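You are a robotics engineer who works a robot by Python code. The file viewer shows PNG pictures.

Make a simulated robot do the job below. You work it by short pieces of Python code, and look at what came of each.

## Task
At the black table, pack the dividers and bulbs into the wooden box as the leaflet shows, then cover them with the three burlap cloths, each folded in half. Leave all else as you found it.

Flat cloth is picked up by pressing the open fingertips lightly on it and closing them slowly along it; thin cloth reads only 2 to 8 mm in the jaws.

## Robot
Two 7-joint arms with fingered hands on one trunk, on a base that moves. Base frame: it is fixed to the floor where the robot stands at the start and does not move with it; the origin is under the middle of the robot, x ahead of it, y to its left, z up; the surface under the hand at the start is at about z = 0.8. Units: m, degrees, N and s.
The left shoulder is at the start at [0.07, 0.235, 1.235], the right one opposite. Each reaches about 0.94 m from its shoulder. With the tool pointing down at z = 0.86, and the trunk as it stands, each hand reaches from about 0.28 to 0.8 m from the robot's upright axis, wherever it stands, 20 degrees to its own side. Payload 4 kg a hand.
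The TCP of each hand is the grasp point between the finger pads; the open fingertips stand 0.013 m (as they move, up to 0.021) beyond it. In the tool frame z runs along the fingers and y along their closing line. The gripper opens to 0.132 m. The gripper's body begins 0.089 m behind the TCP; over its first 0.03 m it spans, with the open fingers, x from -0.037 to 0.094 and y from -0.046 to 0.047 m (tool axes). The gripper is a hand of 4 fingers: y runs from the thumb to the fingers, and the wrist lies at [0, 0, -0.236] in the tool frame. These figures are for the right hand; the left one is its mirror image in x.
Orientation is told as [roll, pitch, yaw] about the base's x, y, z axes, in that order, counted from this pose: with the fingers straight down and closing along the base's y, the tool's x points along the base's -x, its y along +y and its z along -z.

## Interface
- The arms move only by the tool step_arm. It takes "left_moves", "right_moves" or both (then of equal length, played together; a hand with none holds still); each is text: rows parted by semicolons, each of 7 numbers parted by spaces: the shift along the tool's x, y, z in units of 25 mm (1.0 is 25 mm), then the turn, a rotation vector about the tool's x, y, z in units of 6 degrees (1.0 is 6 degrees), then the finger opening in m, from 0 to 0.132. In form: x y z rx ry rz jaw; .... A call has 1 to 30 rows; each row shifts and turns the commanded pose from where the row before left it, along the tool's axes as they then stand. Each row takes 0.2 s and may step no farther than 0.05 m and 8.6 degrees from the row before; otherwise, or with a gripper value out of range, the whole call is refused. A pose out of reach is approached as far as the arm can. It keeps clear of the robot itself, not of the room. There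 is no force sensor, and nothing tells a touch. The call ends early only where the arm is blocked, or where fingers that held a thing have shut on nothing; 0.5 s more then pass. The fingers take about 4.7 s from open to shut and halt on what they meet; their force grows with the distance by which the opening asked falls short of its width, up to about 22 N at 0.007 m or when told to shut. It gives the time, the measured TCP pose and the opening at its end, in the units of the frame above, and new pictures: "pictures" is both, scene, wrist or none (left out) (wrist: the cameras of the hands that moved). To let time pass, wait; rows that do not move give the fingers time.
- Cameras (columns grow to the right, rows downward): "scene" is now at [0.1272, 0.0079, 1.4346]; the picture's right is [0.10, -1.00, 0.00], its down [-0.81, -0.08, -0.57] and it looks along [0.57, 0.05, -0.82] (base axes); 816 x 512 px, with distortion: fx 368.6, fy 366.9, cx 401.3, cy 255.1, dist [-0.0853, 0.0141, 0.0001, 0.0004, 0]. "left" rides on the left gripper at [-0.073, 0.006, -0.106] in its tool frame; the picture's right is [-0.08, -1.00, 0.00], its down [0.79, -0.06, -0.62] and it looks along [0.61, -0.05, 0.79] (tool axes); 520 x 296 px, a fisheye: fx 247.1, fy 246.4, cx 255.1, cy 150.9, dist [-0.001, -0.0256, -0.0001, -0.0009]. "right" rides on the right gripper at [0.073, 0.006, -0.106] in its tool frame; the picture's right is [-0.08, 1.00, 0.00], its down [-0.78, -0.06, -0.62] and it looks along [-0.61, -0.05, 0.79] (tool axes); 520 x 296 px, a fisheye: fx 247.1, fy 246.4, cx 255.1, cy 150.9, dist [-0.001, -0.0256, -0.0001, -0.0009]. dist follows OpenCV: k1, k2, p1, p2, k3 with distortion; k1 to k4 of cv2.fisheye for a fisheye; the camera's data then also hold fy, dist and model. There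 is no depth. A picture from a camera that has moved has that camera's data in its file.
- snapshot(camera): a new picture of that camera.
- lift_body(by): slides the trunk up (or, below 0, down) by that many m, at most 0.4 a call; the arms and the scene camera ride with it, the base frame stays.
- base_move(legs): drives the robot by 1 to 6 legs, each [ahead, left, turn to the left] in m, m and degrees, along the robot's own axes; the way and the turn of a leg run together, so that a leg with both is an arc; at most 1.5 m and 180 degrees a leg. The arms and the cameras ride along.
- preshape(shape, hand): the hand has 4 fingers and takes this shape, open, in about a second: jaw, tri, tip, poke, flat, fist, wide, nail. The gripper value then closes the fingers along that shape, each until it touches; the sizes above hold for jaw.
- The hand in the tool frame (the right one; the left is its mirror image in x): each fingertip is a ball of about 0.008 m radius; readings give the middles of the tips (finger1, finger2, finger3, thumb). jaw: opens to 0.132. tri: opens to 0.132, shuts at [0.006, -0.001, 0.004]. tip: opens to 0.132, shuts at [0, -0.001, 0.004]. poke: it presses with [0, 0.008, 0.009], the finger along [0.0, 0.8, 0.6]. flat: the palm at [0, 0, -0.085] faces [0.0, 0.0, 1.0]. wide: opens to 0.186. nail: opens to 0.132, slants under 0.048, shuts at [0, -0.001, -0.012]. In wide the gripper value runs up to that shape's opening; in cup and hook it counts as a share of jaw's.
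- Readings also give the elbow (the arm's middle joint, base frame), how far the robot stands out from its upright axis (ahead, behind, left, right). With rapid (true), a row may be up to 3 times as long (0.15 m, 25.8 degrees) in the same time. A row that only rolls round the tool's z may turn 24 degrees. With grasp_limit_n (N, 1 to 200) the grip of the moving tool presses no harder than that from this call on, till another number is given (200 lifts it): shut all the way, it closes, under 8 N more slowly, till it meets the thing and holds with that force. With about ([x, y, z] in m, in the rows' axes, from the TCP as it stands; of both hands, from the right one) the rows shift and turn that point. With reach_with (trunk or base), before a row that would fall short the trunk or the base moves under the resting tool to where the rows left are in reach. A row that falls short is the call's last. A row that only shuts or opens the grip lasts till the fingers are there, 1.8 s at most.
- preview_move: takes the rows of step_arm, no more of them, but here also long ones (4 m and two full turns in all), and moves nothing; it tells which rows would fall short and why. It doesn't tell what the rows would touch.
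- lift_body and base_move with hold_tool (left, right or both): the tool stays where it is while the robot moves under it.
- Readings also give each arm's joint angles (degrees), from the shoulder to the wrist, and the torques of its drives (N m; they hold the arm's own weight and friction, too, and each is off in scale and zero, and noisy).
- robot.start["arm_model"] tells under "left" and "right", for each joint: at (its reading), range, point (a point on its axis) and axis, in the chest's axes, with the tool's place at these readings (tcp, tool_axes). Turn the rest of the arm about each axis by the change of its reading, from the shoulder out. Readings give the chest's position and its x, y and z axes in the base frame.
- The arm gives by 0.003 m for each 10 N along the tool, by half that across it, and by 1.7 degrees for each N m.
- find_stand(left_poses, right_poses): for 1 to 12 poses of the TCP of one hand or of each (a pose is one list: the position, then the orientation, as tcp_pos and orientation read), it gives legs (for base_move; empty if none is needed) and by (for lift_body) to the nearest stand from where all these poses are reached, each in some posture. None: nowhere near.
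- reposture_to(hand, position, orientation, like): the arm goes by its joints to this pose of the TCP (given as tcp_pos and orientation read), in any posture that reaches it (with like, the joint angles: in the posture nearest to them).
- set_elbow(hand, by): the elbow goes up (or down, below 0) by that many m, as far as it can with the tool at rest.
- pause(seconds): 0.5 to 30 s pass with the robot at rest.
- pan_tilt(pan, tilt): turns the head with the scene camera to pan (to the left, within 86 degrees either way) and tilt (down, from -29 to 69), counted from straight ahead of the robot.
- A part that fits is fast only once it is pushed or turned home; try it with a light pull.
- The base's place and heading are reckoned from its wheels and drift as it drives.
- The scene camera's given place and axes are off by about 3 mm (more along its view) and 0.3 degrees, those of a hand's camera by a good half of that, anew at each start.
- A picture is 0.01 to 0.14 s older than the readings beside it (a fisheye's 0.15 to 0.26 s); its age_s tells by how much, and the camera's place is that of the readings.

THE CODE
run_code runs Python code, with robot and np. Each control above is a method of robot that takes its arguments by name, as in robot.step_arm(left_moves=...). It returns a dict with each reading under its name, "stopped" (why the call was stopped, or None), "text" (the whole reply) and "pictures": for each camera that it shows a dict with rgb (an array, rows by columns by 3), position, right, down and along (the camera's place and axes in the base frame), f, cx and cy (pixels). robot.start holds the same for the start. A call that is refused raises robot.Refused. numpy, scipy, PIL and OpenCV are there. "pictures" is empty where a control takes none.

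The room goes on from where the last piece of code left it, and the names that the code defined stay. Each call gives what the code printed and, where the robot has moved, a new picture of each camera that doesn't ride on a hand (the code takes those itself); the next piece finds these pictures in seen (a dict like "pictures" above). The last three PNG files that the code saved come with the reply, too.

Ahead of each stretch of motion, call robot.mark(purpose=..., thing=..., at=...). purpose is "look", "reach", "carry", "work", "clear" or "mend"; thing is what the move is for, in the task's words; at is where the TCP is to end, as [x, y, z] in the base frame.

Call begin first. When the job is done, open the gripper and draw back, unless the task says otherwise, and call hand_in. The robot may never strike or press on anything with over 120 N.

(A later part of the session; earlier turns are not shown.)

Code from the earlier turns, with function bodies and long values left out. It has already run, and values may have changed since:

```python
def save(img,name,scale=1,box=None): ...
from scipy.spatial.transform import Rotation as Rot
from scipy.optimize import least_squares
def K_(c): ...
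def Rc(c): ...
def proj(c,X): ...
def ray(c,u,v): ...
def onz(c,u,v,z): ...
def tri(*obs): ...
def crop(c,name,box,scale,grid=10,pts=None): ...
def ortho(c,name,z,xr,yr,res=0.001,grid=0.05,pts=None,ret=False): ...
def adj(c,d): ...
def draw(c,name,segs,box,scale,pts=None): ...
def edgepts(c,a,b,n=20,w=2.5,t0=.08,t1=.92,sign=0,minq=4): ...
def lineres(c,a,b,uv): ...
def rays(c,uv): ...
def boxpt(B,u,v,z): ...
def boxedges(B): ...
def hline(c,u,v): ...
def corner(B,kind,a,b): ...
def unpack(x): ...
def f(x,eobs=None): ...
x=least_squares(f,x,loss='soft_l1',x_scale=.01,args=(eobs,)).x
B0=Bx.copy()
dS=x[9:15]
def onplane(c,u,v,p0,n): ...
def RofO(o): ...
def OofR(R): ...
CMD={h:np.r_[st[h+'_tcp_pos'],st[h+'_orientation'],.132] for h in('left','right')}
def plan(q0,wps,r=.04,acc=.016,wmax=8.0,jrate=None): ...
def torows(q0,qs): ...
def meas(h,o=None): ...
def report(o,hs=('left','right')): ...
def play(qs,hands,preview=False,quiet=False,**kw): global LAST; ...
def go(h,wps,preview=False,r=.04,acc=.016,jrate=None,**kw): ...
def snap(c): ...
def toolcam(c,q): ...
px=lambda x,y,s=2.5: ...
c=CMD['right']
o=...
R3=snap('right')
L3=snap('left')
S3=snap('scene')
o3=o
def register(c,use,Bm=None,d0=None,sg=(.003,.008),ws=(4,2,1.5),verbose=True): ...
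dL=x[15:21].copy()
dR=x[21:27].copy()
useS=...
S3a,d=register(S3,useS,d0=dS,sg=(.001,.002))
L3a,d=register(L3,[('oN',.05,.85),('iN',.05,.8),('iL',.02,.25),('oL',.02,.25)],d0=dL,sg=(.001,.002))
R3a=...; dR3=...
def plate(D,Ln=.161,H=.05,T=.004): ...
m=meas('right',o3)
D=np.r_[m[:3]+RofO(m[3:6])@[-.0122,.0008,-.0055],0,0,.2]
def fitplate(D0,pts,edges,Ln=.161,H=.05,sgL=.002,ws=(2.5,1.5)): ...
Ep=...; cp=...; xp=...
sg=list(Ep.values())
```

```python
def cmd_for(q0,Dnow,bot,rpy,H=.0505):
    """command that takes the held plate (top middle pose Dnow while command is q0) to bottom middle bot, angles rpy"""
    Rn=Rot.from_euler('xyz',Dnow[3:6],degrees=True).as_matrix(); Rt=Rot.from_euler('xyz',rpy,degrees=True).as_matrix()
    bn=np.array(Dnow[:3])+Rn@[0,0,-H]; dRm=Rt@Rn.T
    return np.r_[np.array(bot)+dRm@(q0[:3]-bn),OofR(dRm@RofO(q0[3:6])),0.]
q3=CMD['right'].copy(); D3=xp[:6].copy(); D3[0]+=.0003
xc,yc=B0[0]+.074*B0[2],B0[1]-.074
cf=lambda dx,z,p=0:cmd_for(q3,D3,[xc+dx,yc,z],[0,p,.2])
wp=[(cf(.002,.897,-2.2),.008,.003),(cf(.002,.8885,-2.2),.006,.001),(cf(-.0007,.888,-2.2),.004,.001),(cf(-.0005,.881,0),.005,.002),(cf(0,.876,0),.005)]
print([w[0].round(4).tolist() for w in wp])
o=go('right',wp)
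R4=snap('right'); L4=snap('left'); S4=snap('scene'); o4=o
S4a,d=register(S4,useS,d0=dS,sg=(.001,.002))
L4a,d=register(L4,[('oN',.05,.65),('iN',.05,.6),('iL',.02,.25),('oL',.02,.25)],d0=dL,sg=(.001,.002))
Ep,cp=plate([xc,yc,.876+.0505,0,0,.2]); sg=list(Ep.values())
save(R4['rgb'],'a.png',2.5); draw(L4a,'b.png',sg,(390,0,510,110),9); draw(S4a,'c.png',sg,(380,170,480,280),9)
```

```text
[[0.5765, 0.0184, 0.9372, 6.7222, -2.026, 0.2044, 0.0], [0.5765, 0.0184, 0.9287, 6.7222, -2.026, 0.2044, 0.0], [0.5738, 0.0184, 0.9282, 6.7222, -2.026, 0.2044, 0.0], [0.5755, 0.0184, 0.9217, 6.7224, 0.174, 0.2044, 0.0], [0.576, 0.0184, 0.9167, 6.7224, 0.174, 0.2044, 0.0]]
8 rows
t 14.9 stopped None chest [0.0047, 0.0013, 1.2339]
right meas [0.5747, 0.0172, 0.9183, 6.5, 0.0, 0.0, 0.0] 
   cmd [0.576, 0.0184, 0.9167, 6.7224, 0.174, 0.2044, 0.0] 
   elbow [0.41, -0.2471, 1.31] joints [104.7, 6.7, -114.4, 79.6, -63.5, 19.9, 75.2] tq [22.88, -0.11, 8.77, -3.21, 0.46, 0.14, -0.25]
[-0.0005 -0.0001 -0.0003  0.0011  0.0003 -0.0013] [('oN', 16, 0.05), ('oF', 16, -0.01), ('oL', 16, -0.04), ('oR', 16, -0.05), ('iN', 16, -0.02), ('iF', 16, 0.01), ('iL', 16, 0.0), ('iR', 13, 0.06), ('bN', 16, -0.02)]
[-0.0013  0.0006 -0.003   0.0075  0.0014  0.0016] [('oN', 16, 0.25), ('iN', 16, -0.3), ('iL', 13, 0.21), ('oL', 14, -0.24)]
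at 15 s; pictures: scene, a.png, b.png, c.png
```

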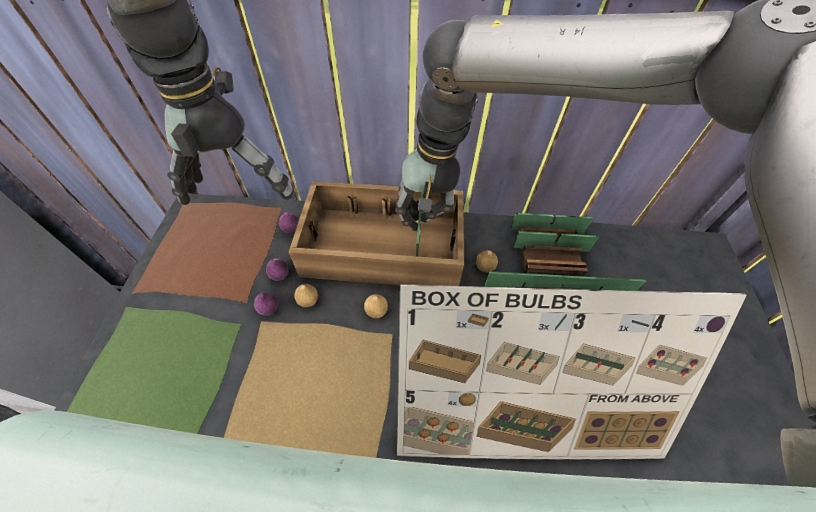

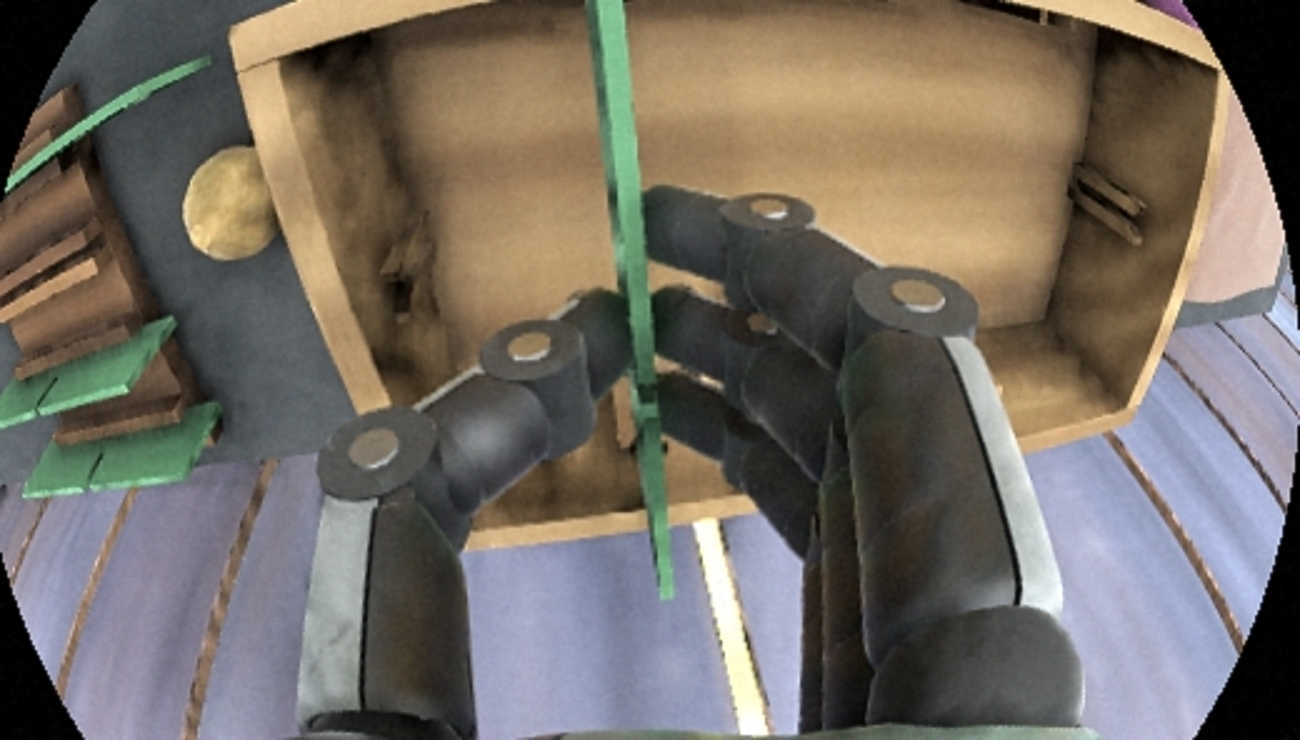

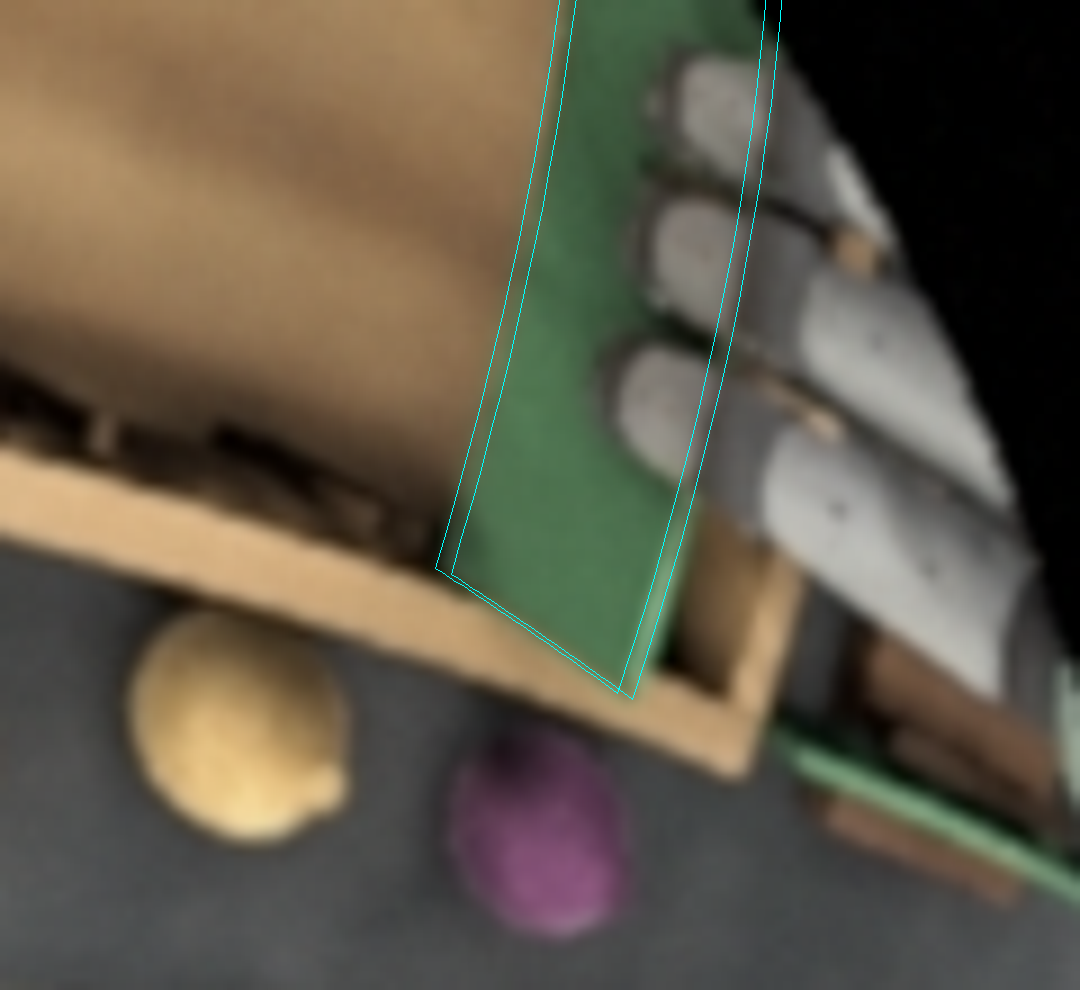

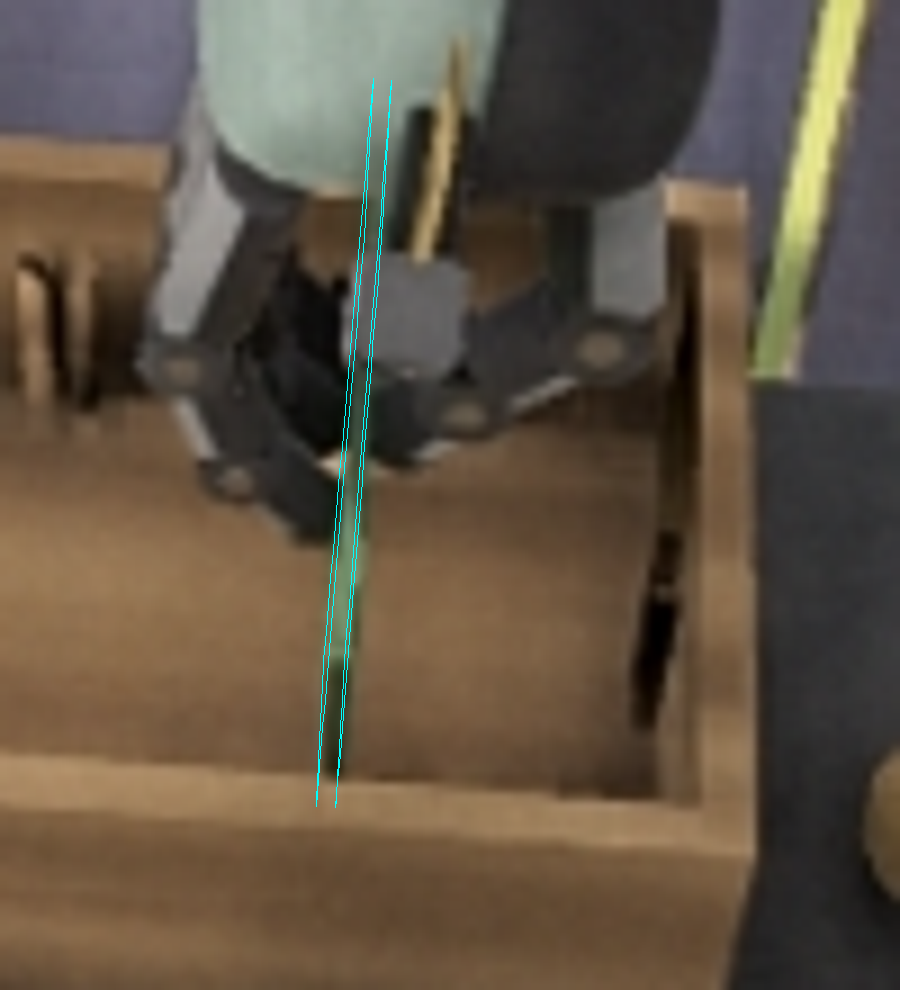

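```python
def cf2(z):
    q=cf(0,z); q[1]+=.0012; return q
o=go('right',[(cf2(.868),.006,.003),(cf2(.825),.012,.003),(cf2(.8125),.006)])
R5=snap('right'); L5=snap('left'); S5=snap('scene'); o5=o
S5a,d=register(S5,useS,d0=dS,sg=(.001,.002))
L5a,d=register(L5,[('oN',.05,.65),('iN',.05,.6),('iL',.02,.25),('oL',.02,.25)],d0=dL,sg=(.001,.002))
Ep,cp=plate([xc,yc,.8125+.0505,0,0,.2]); sg=list(Ep.values())
save(R5['rgb'],'a.png',2.5); draw(L5a,'b.png',sg,(390,0,510,110),8); draw(S5a,'c.png',sg,(380,170,480,280),8)
```

```text
8 rows
t 17.0 stopped None chest [0.0048, 0.0015, 1.2334]
right meas [0.575, 0.0185, 0.8543, 6.6, 0.0, 0.0, 0.0] 
   cmd [0.576, 0.0196, 0.8532, 6.7224, 0.174, 0.2044, 0.0] 
   elbow [0.4171, -0.2379, 1.273] joints [98.9, 4.9, -118.0, 76.7, -58.6, 16.4, 74.6] tq [23.36, 0.43, 8.9, -1.82, 0.36, 0.09, -0.22]
[-0.0005 -0.0001 -0.0005  0.0009  0.0002 -0.0013] [('oN', 16, 0.09), ('oF', 16, -0.01), ('oL', 16, -0.05), ('oR', 16, -0.03), ('iN', 16, -0.04), ('iF', 16, 0.01), ('iL', 16, -0.0), ('iR', 12, 0.11), ('bN', 16, 0.03)]
[-0.0014  0.0004 -0.0029  0.0073  0.0015  0.0017] [('oN', 16, 0.23), ('iN', 16, -0.26), ('iL', 13, 0.32), ('oL', 14, -0.29)]
at 17 s; pictures: scene, a.png, b.png, c.png
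```

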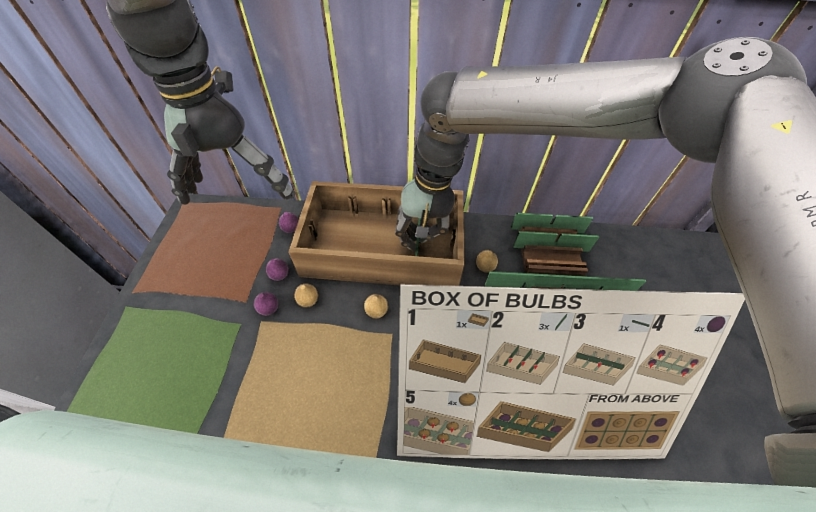

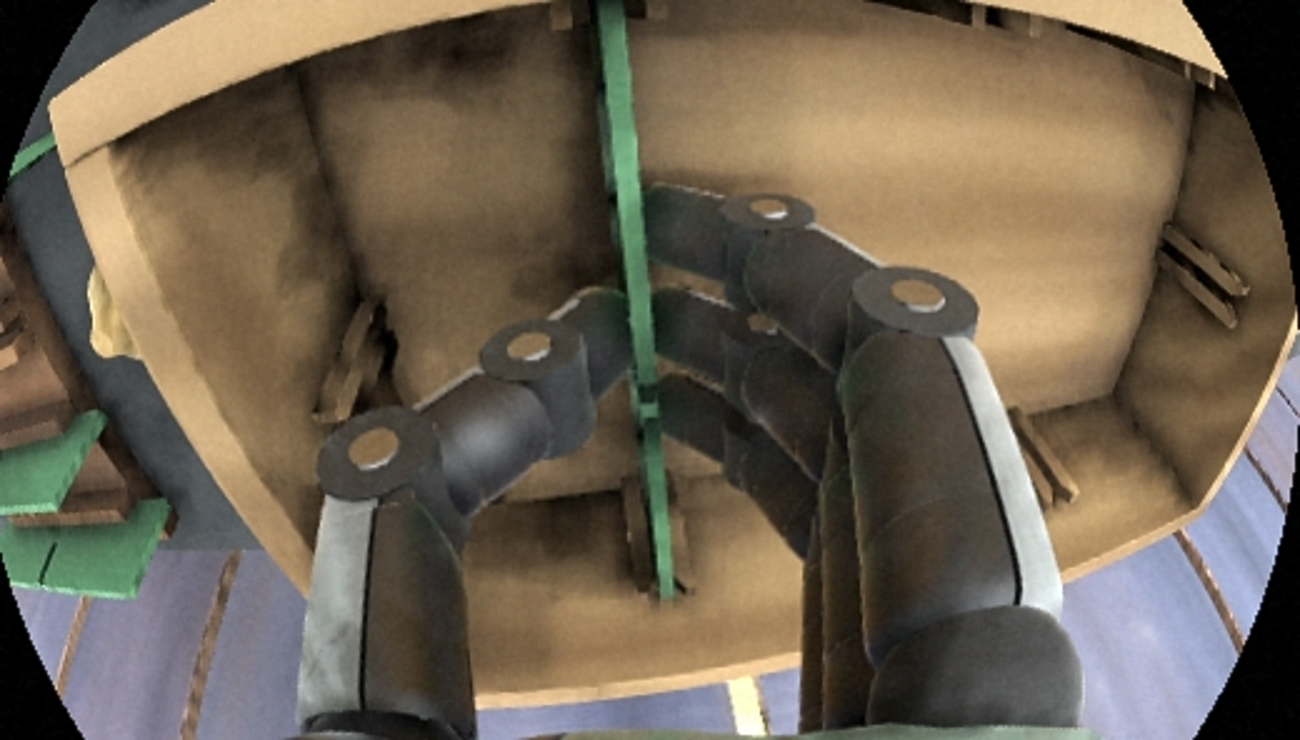

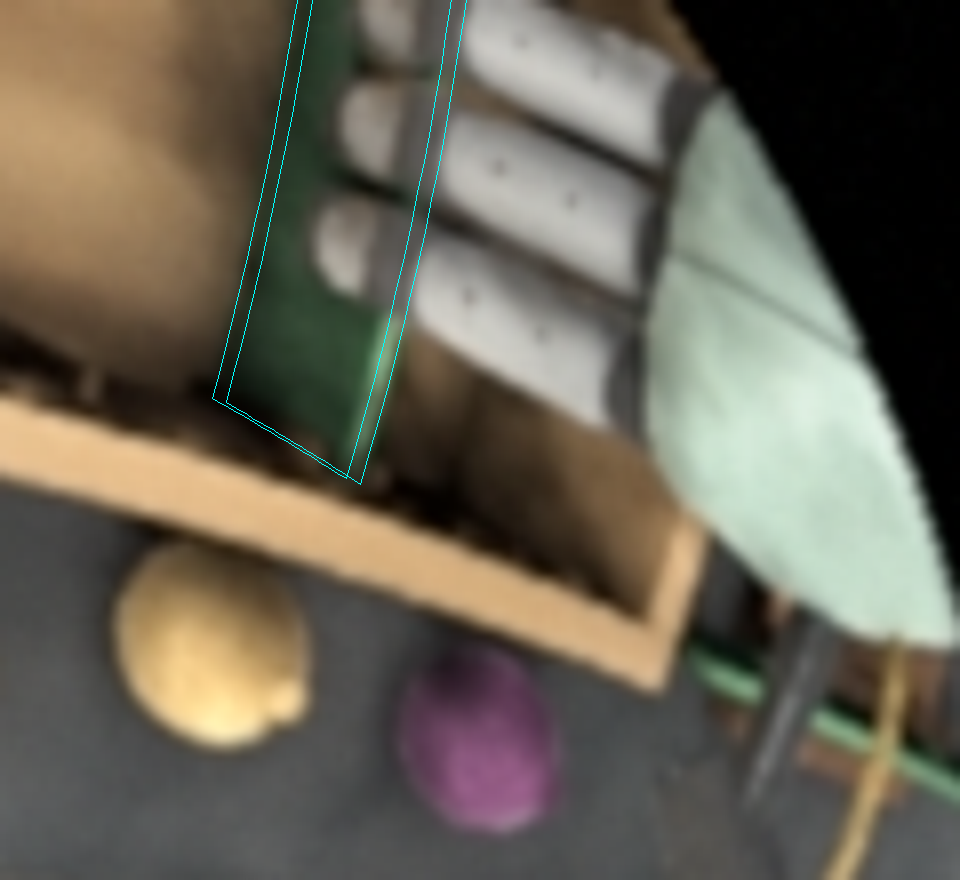

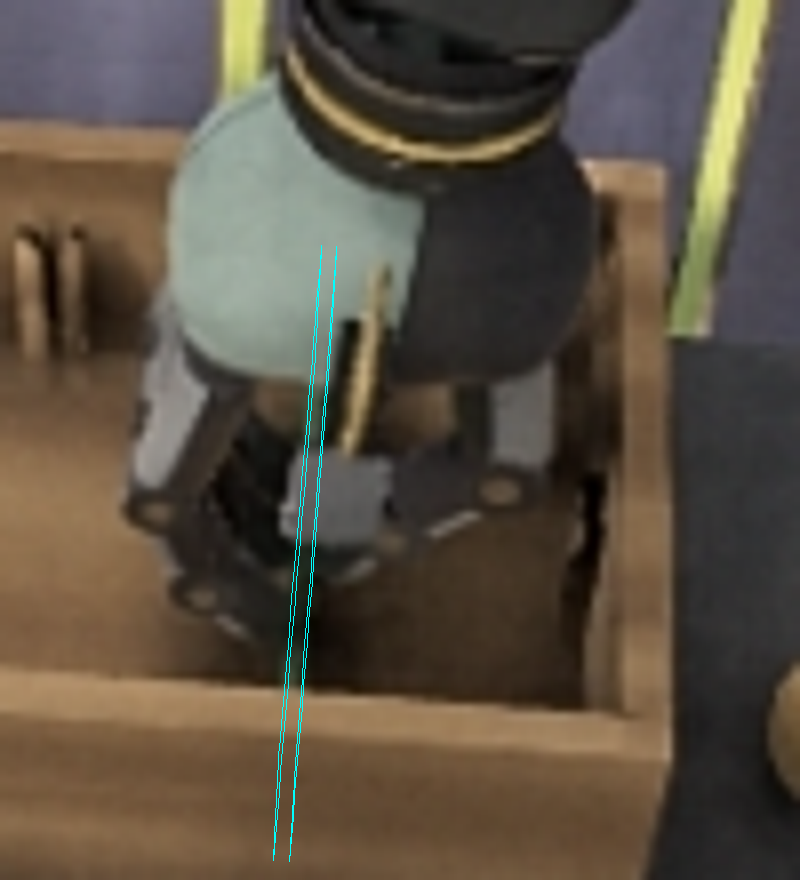

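```python
robot.mark(purpose='work',thing='short divider',at=cf2(.809)[:3].round(4).tolist())
o=go('right',[(cf2(.809),.003)])
R6=snap('right'); crop(R6,'a.png',(220,170,310,270),8); crop(R5,'b.png',(220,170,310,270),8)
```

```text
2 rows
t 17.5 stopped None chest [0.0041, 0.0016, 1.2334]
right meas [0.5752, 0.0185, 0.8538, 6.6, -0.1, 0.0, 0.0] 
   cmd [0.576, 0.0196, 0.8497, 6.7224, 0.174, 0.2044, 0.0] 
   elbow [0.417, -0.238, 1.272] joints [98.7, 5.0, -118.0, 76.6, -58.5, 16.2, 74.5] tq [18.9, -1.0, 6.87, -1.68, 0.34, 0.08, -0.21]
at 18 s; pictures: scene, a.png, b.png
```

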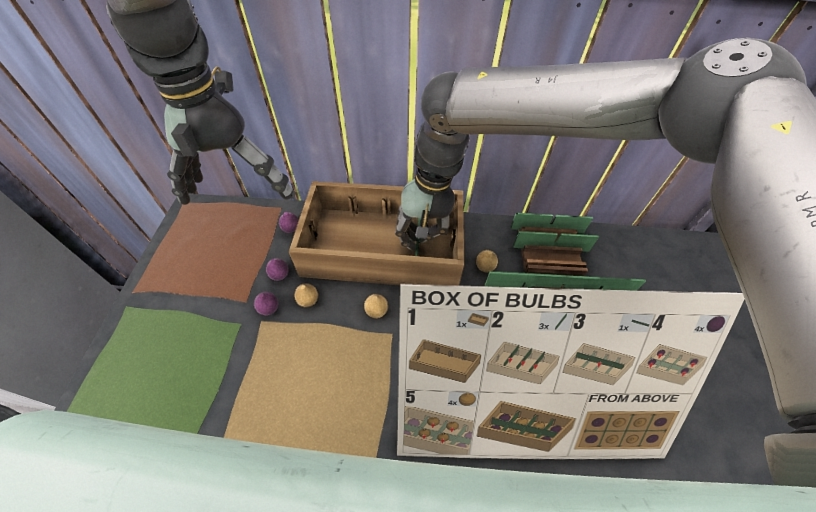

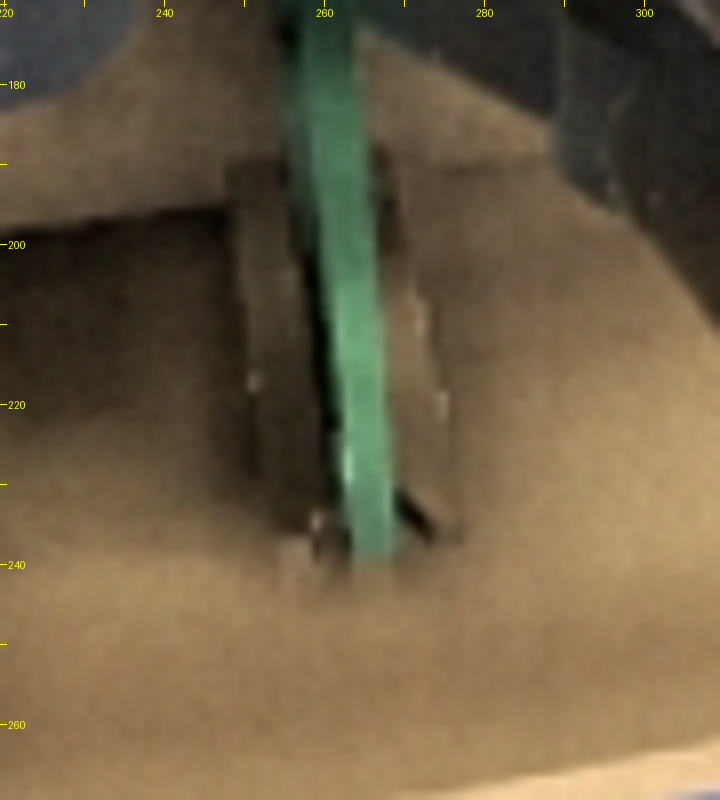

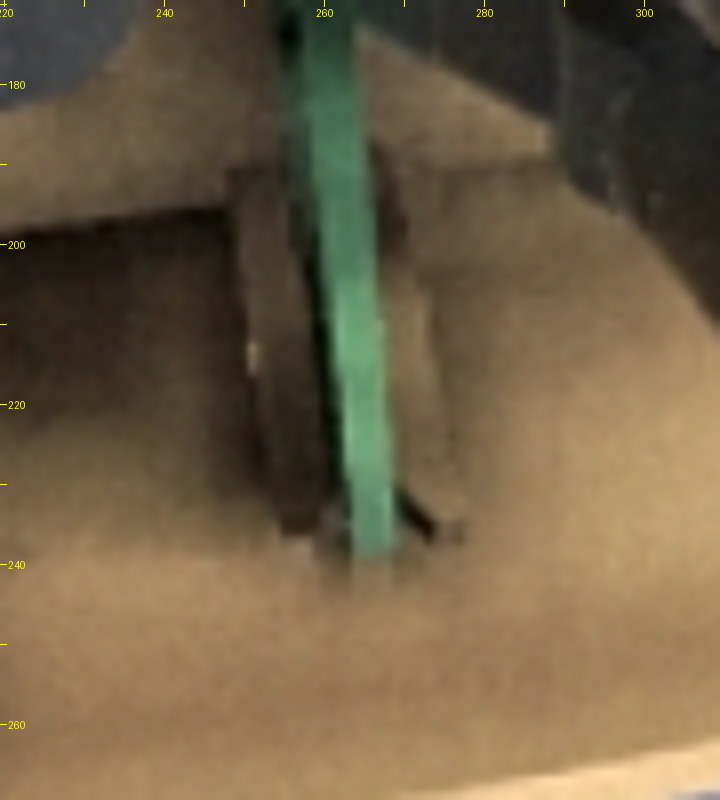

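```python
def release(h,jaw,dz=0.,purpose=None):
    q=CMD[h].copy(); q[2]+=dz; q2=q.copy(); q2[6]=jaw
    return np.array([q,q2]) if dz else np.array([q2])
robot.mark(purpose='clear',thing='short divider',at=[.576,.0196,.93])
play(release('right',.018,.003),['right'],quiet=True)
robot.mark(purpose='reach',thing='short divider',at=[.6041,-.2725,.8555])
c=CMD['right']; g=[.6041,-.2725,.8555,0,0,91.5]
qs=plan(c,[([c[0],c[1],.885,*c[3:6],.018],.02,.005),([c[0],c[1],.945,*c[3:6],.018],.04,.035),([g[0],g[1],.945,0,0,91.5,.018],.04,.04),([g[0],g[1],.885,0,0,91.5,.018],.03,.005),(g+[.018],.015)])
o=play(qs,['right'])
R7=snap('right'); save(R7['rgb'],'a.png',2.5)
T7=toolcam(R7,meas('right'))
```

```text
20 rows
t 24.0 stopped None chest [0.0045, 0.0003, 1.2351]
right meas [0.6032, -0.2729, 0.8572, 0.1, -0.2, 91.7, 0.0169] 
   cmd [0.6041, -0.2725, 0.8555, 0.0, 0.0, 91.5, 0.018] 
   elbow [0.3709, -0.4049, 1.2869] joints [103.3, 33.2, -126.3, 81.5, -62.6, 15.1, -43.3] tq [21.89, -3.04, 8.6, -2.35, 0.01, -0.04, -0.2]
at 24 s; pictures: scene, a.png
```

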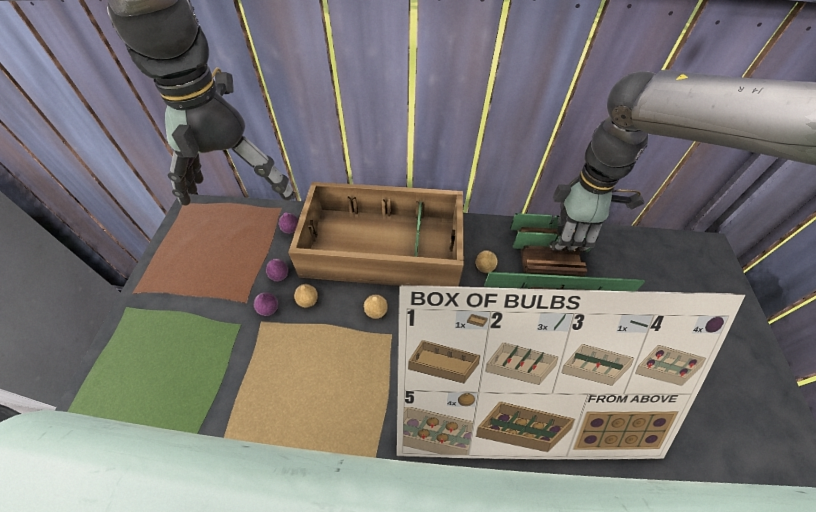

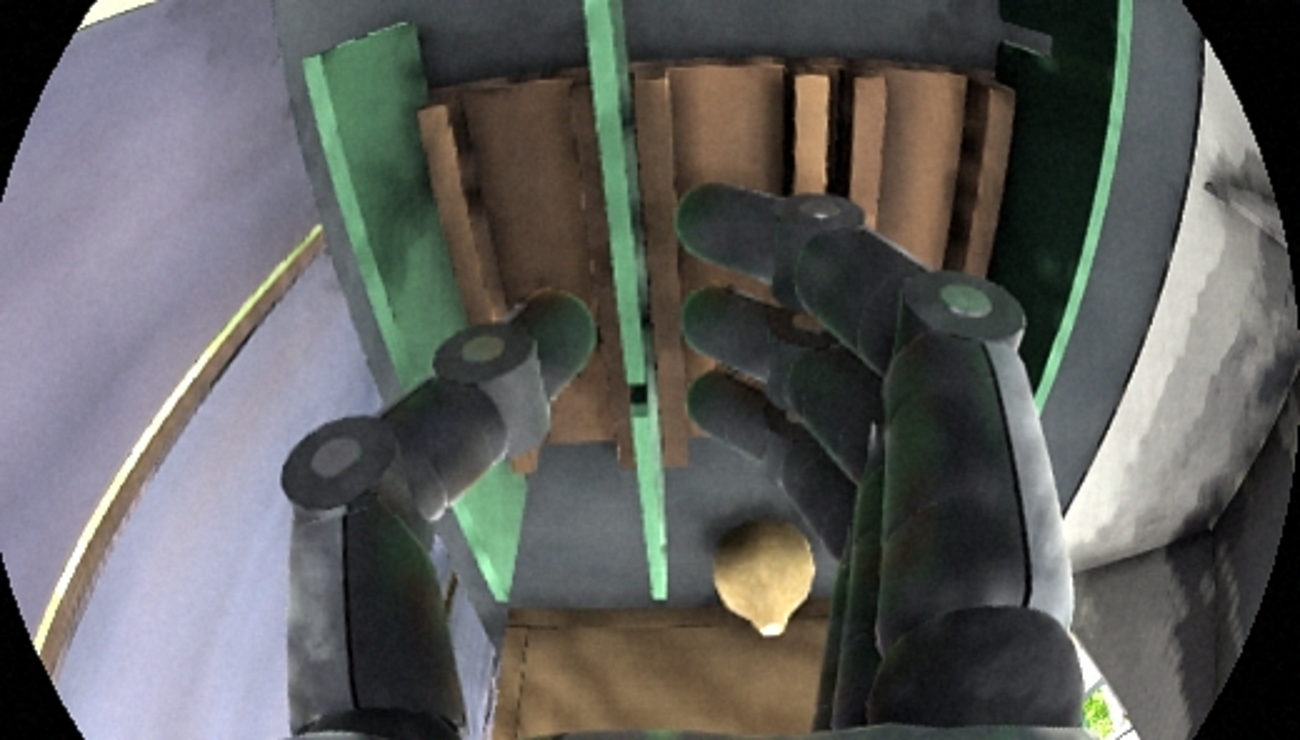

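```python
g=CMD['right'].copy(); g[6]=0
o=play([g,g],['right'],quiet=True); print(o['right_fingertips'])
robot.mark(purpose='carry',thing='short divider',at=[.576,.0936,.853])
def carry_short(y):
    c=CMD['right']; h=[.5757,y,.942,6.72,.17,.2,0]
    return go('right',[([c[0],c[1],.885,0,0,91.5,0],.015,0.005),([c[0],c[1],.97,0,0,91.5,0],.04),([h[0],h[1],.97,*h[3:]],.04,.03),(h,.02)])
o=carry_short(.0936)
R8=snap('right'); L8=snap('left'); S8=snap('scene'); o8=o
useS2=[('oN',.05,.95),('oF',.03,.25),('oF',.75,.92),('oL',.05,.95),('oR',.05,.95),('iN',.05,.95),('iF',.05,.25),('iL',.05,.95),('iR',.05,.95),('bN',.05,.55)]
useL=[('oN',.05,.45),('oN',.8,.97),('iN',.05,.45),('iL',.02,.25),('oL',.02,.25)]
S8a,d=register(S8,useS2,d0=dS,sg=(.001,.002))
L8a,d=register(L8,useL,d0=dL,sg=(.001,.002))
R8a,dR8=register(R8,[('iN',.03,.2),('iN',.8,.98),('oR',.03,.75),('iR',.03,.75),('iL',.1,.7),('oL',.1,.7),('oF',.42,.48),('oF',.53,.6),('iF',.42,.48),('iF',.53,.6),('fL',.1,.5)],d0=dR3)
D8=np.array([B0[0],B0[1],.8125+.0505+.942-.8532,0,0,.2]); Ep,cp=plate(D8); sg=list(Ep.values())
draw(R8a,'a.png',sg+list(boxedges(B0).values())[:8],(0,0,520,296),2); crop(L8,'b.png',(380,0,500,100),9,pts=proj(L8a,[cp(-1,1,1),cp(-1,0,0)])); crop(S8,'c.png',(345,170,435,270),9,pts=proj(S8a,[cp(-1,0,1),cp(-1,0,0)]))
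print(proj(L8a,[cp(-1,1,1),cp(-1,0,0)]),proj(S8a,[cp(-1,0,1),cp(-1,0,0)]),proj(R8a,cp(1,0,0)))
```

```text
[[0.023, 0.0079, 0.0051], [0.0001, 0.0065, 0.0048], [-0.0233, 0.0071, 0.0053], [0.0, -0.0089, 0.0039]]
18 rows
t 29.7 stopped None chest [0.0048, 0.0015, 1.2344]
right meas [0.5744, 0.0931, 0.9441, 6.9, 0.0, 0.2, 0.0] 
   cmd [0.5757, 0.0936, 0.942, 6.72, 0.17, 0.2, 0.0] 
   elbow [0.4071, -0.1801, 1.303] joints [103.2, -4.2, -108.5, 67.2, -69.9, 21.4, 73.8] tq [22.47, 1.22, 8.66, -2.86, 0.53, 0.1, -0.19]
[-0.0004 -0.0001 -0.0004  0.001   0.0003 -0.0011] [('oN', 16, 0.05), ('oF', 16, 0.0), ('oF', 16, -0.01), ('oL', 16, -0.02), ('oR', 16, -0.1), ('iN', 16, 0.02), ('iF', 16, -0.04), ('iL', 16, -0.02), ('iR', 13, 0.1), ('bN', 16, 0.02)]
[-0.0014  0.0008 -0.003   0.0078  0.0015  0.0031] [('oN', 16, 0.15), ('oN', 16, 0.06), ('iN', 16, -0.3), ('iL', 13, 0.17), ('oL', 14, -0.45)]
[ 0.0025  0.0002  0.0018 -0.002  -0.0047 -0.002 ] [('iN', 1, 0.61), ('iN', 16, 0.05), ('oR', 16, -0.14), ('iR', 16, 0.12), ('iL', 16, 0.03), ('oL', 16, 0.07), ('oF', 16, 0.05), ('oF', 16, 0.08), ('iF', 12, -0.18), ('iF', 16, -0.08), ('fL', 15, -0.07)]
[[410.03574664  56.44827151]
 [433.56557668  71.89796091]] [[374.87634488 248.40925091]
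 [373.13151329 230.94717843]] [[263.97079784 239.24509876]]
at 30 s; pictures: scene, a.png, b.png, c.png
```

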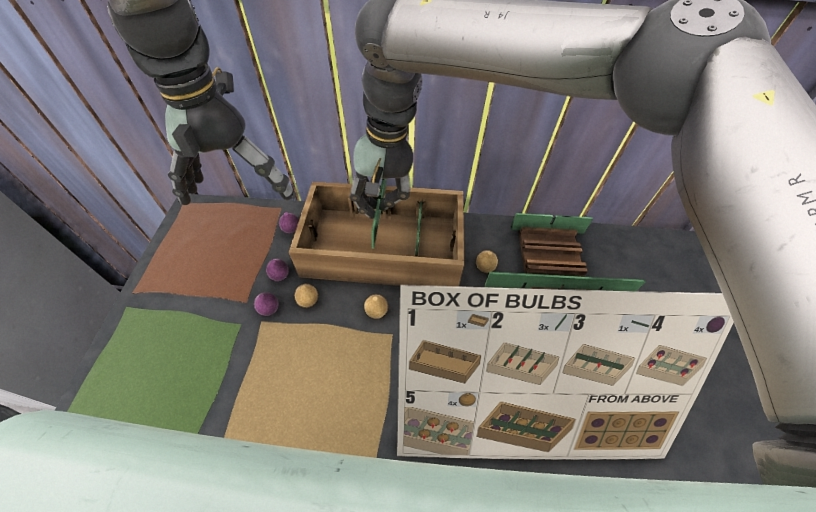

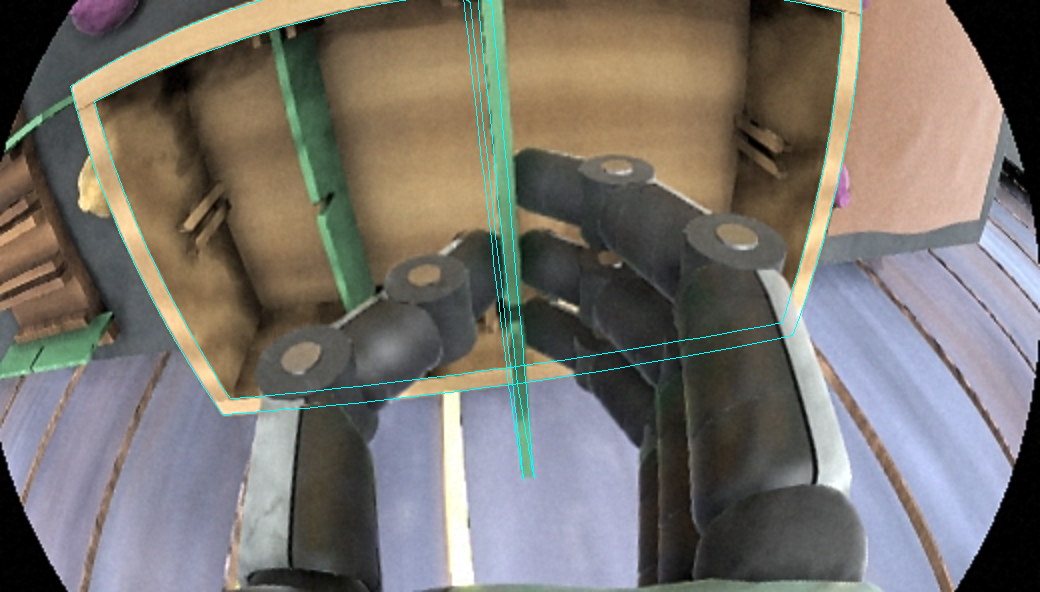

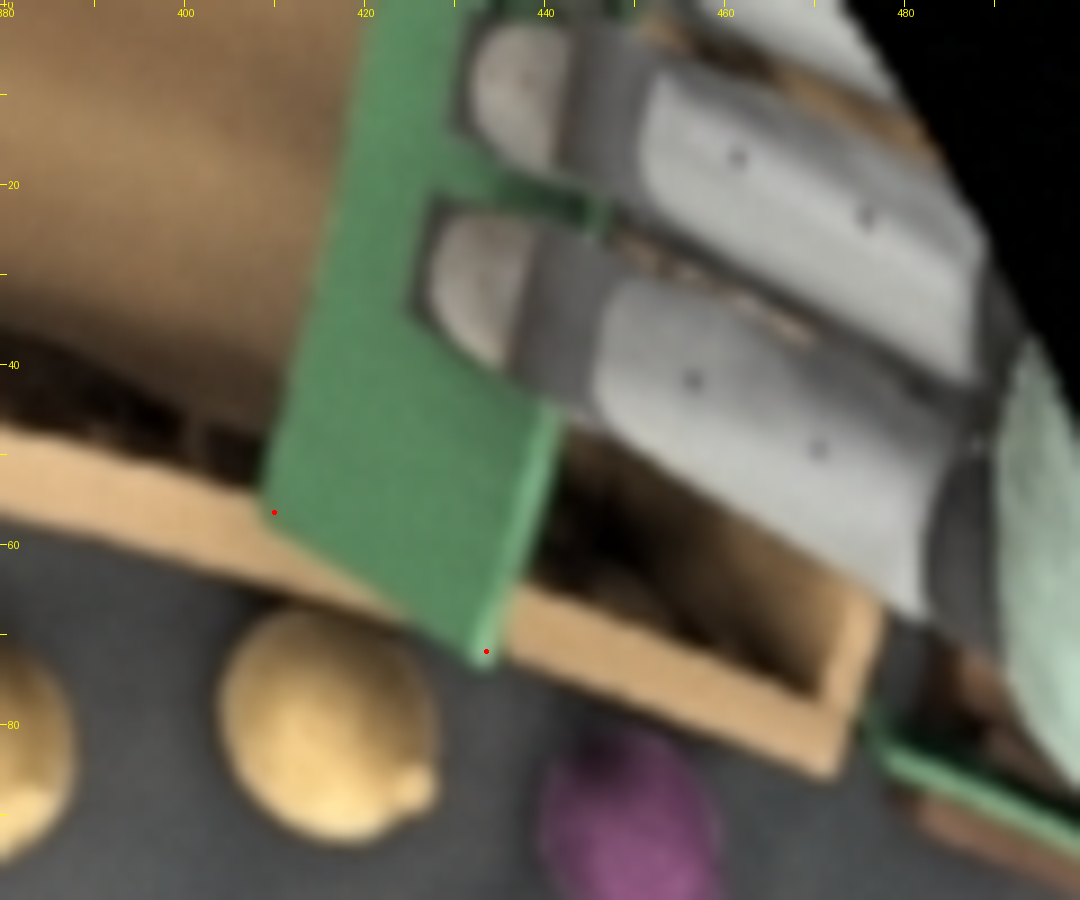

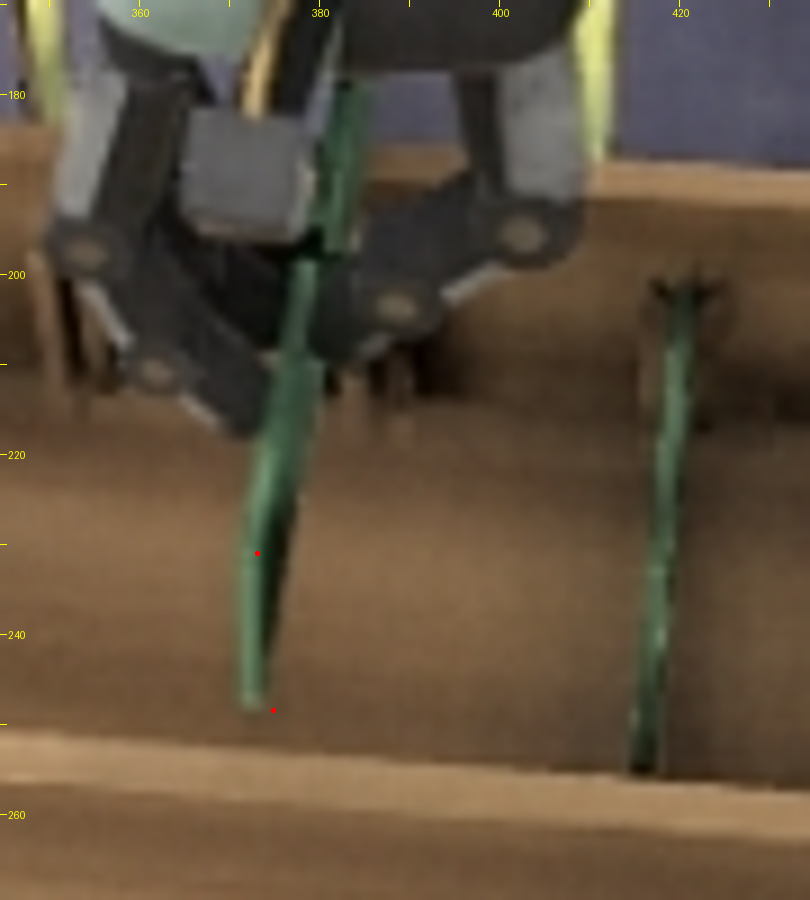

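```python
xp,Ep,cp=fitplate(D8,[(L8a,(-1,1,1),408,56),(L8a,(-1,0,0),432.8,73.5),(S8a,(-1,0,0),372.3,231.2),(S8a,(-1,0,1),372.5,248.5),(R8a,(1,0,0),265.2,239.3)],
  [(L8a,'botl',.05,.4),(L8a,'nearl',.1,.5),(R8a,'topl',.02,.22),(R8a,'topl',.75,.97),(R8a,'topr',.03,.3),(R8a,'topr',.85,.98)])
for a in(-1,1):
    for k in(0,1): print(a,k,cp(a,0,k).round(4))
sg=list(Ep.values())
draw(R8a,'a.png',sg,(200,0,320,260),4); draw(L8a,'b.png',sg,(380,0,500,100),8); draw(S8a,'c.png',sg,(345,170,435,270),8)
```

```text
fit [ 0.5874  0.093   0.9532  2.6467 -0.0035 -0.7233  0.1606  0.0506]
 pts [[-0.6, 1.1], [-0.2, -0.1], [-0.6, -0.0], [-0.2, 0.2], [-1.9, 0.1]]
 edges [('botl', 10, -0.06), ('nearl', 6, -0.24), ('topl', 9, -0.06), ('topl', 10, 0.18), ('topr', 10, 0.13), ('topr', 10, 0.05)]
-1 0 [0.507  0.094  0.9532]
-1 1 [0.5071 0.0964 0.9026]
1 0 [0.6677 0.092  0.9532]
1 1 [0.6677 0.0944 0.9026]
at 30 s; pictures: a.png, b.png, c.png
```

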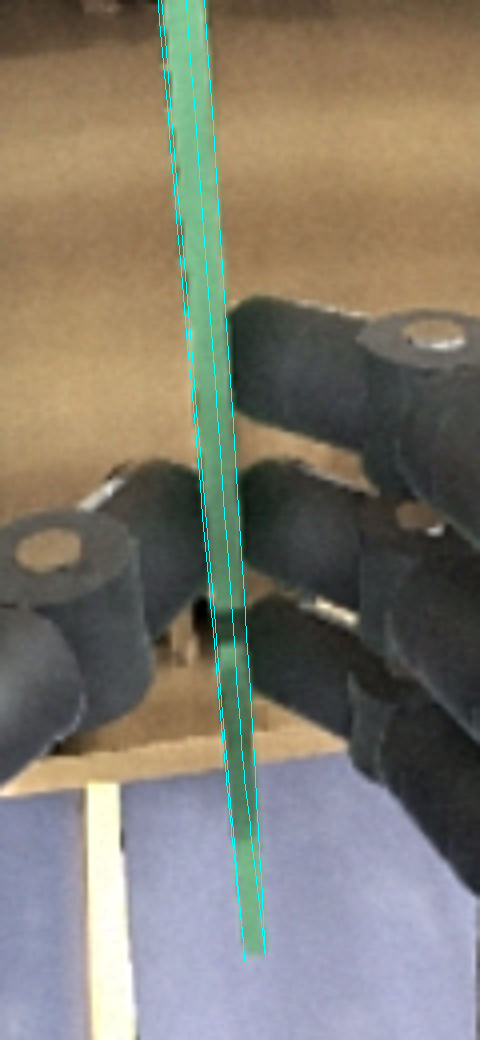

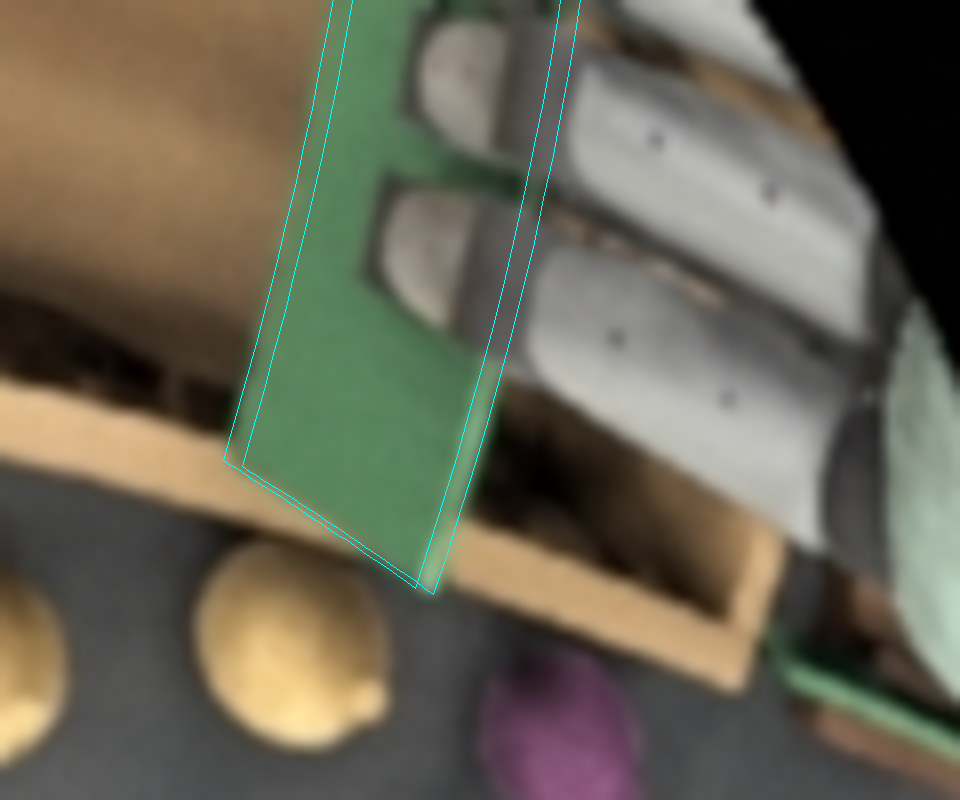

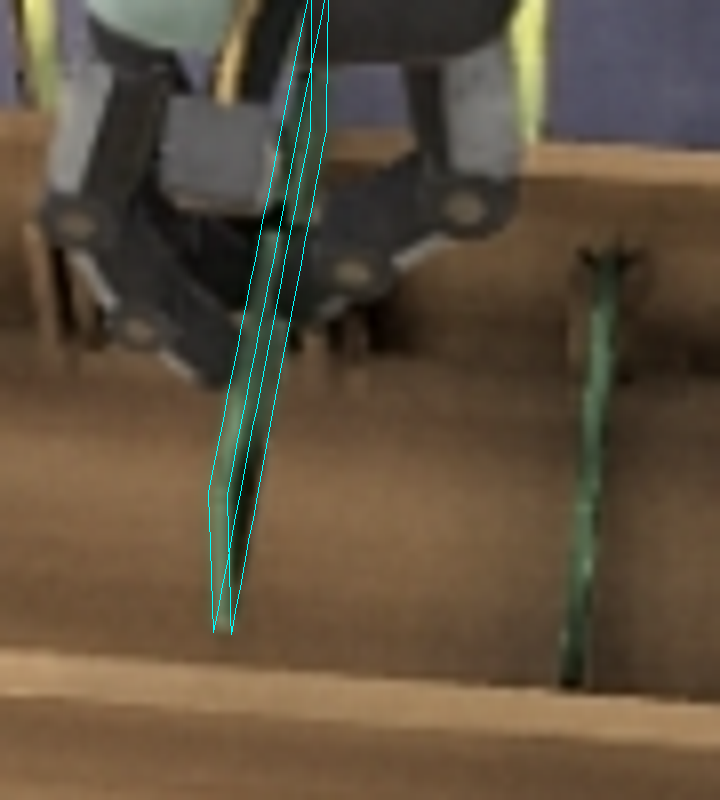

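```python
def enter_short(D,yoff):
    global cf,xc,yc
    q3=CMD['right'].copy(); D3=np.array(D[:6]); D3[0]+=.0003
    xc,yc=B0[0]-yoff*B0[2],B0[1]+yoff
    cf=lambda dx,z,p=0:cmd_for(q3,D3,[xc+dx,yc,z],[0,p,.2])
    wp=[(cf(.002,.896,-2.2),.008,.003),(cf(.002,.8885,-2.2),.006,.001),(cf(-.0005,.888,-2.2),.004,.001),(cf(-.0003,.881,0),.005,.002),(cf(0,.876,0),.005)]
    return go('right',wp)
o=enter_short(xp,0)
R9=snap('right'); L9=snap('left'); S9=snap('scene')
S9a,d=register(S9,useS2,d0=dS,sg=(.001,.002),verbose=False)
L9a,d=register(L9,useL,d0=dL,sg=(.001,.002),verbose=False)
Ep,cp=plate([xc,yc,.876+.0505,0,0,.2]); sg=list(Ep.values())
save(R9['rgb'],'a.png',2); draw(L9a,'b.png',sg,(370,0,490,100),8); draw(S9a,'c.png',sg,(345,170,435,270),8)
```

```text
7 rows
t 32.0 stopped None chest [0.0047, 0.002, 1.2344]
right meas [0.5757, 0.0916, 0.9172, 3.9, 0.1, 1.3, 0.0] 
   cmd [0.5773, 0.0922, 0.9153, 4.0737, 0.216, 1.1143, 0.0] 
   elbow [0.4059, -0.161, 1.2899] joints [101.2, -7.5, -111.5, 63.2, -70.2, 21.4, 71.6] tq [23.13, 1.39, 8.37, -3.02, 0.36, 0.09, -0.13]
at 32 s; pictures: scene, a.png, b.png, c.png
```

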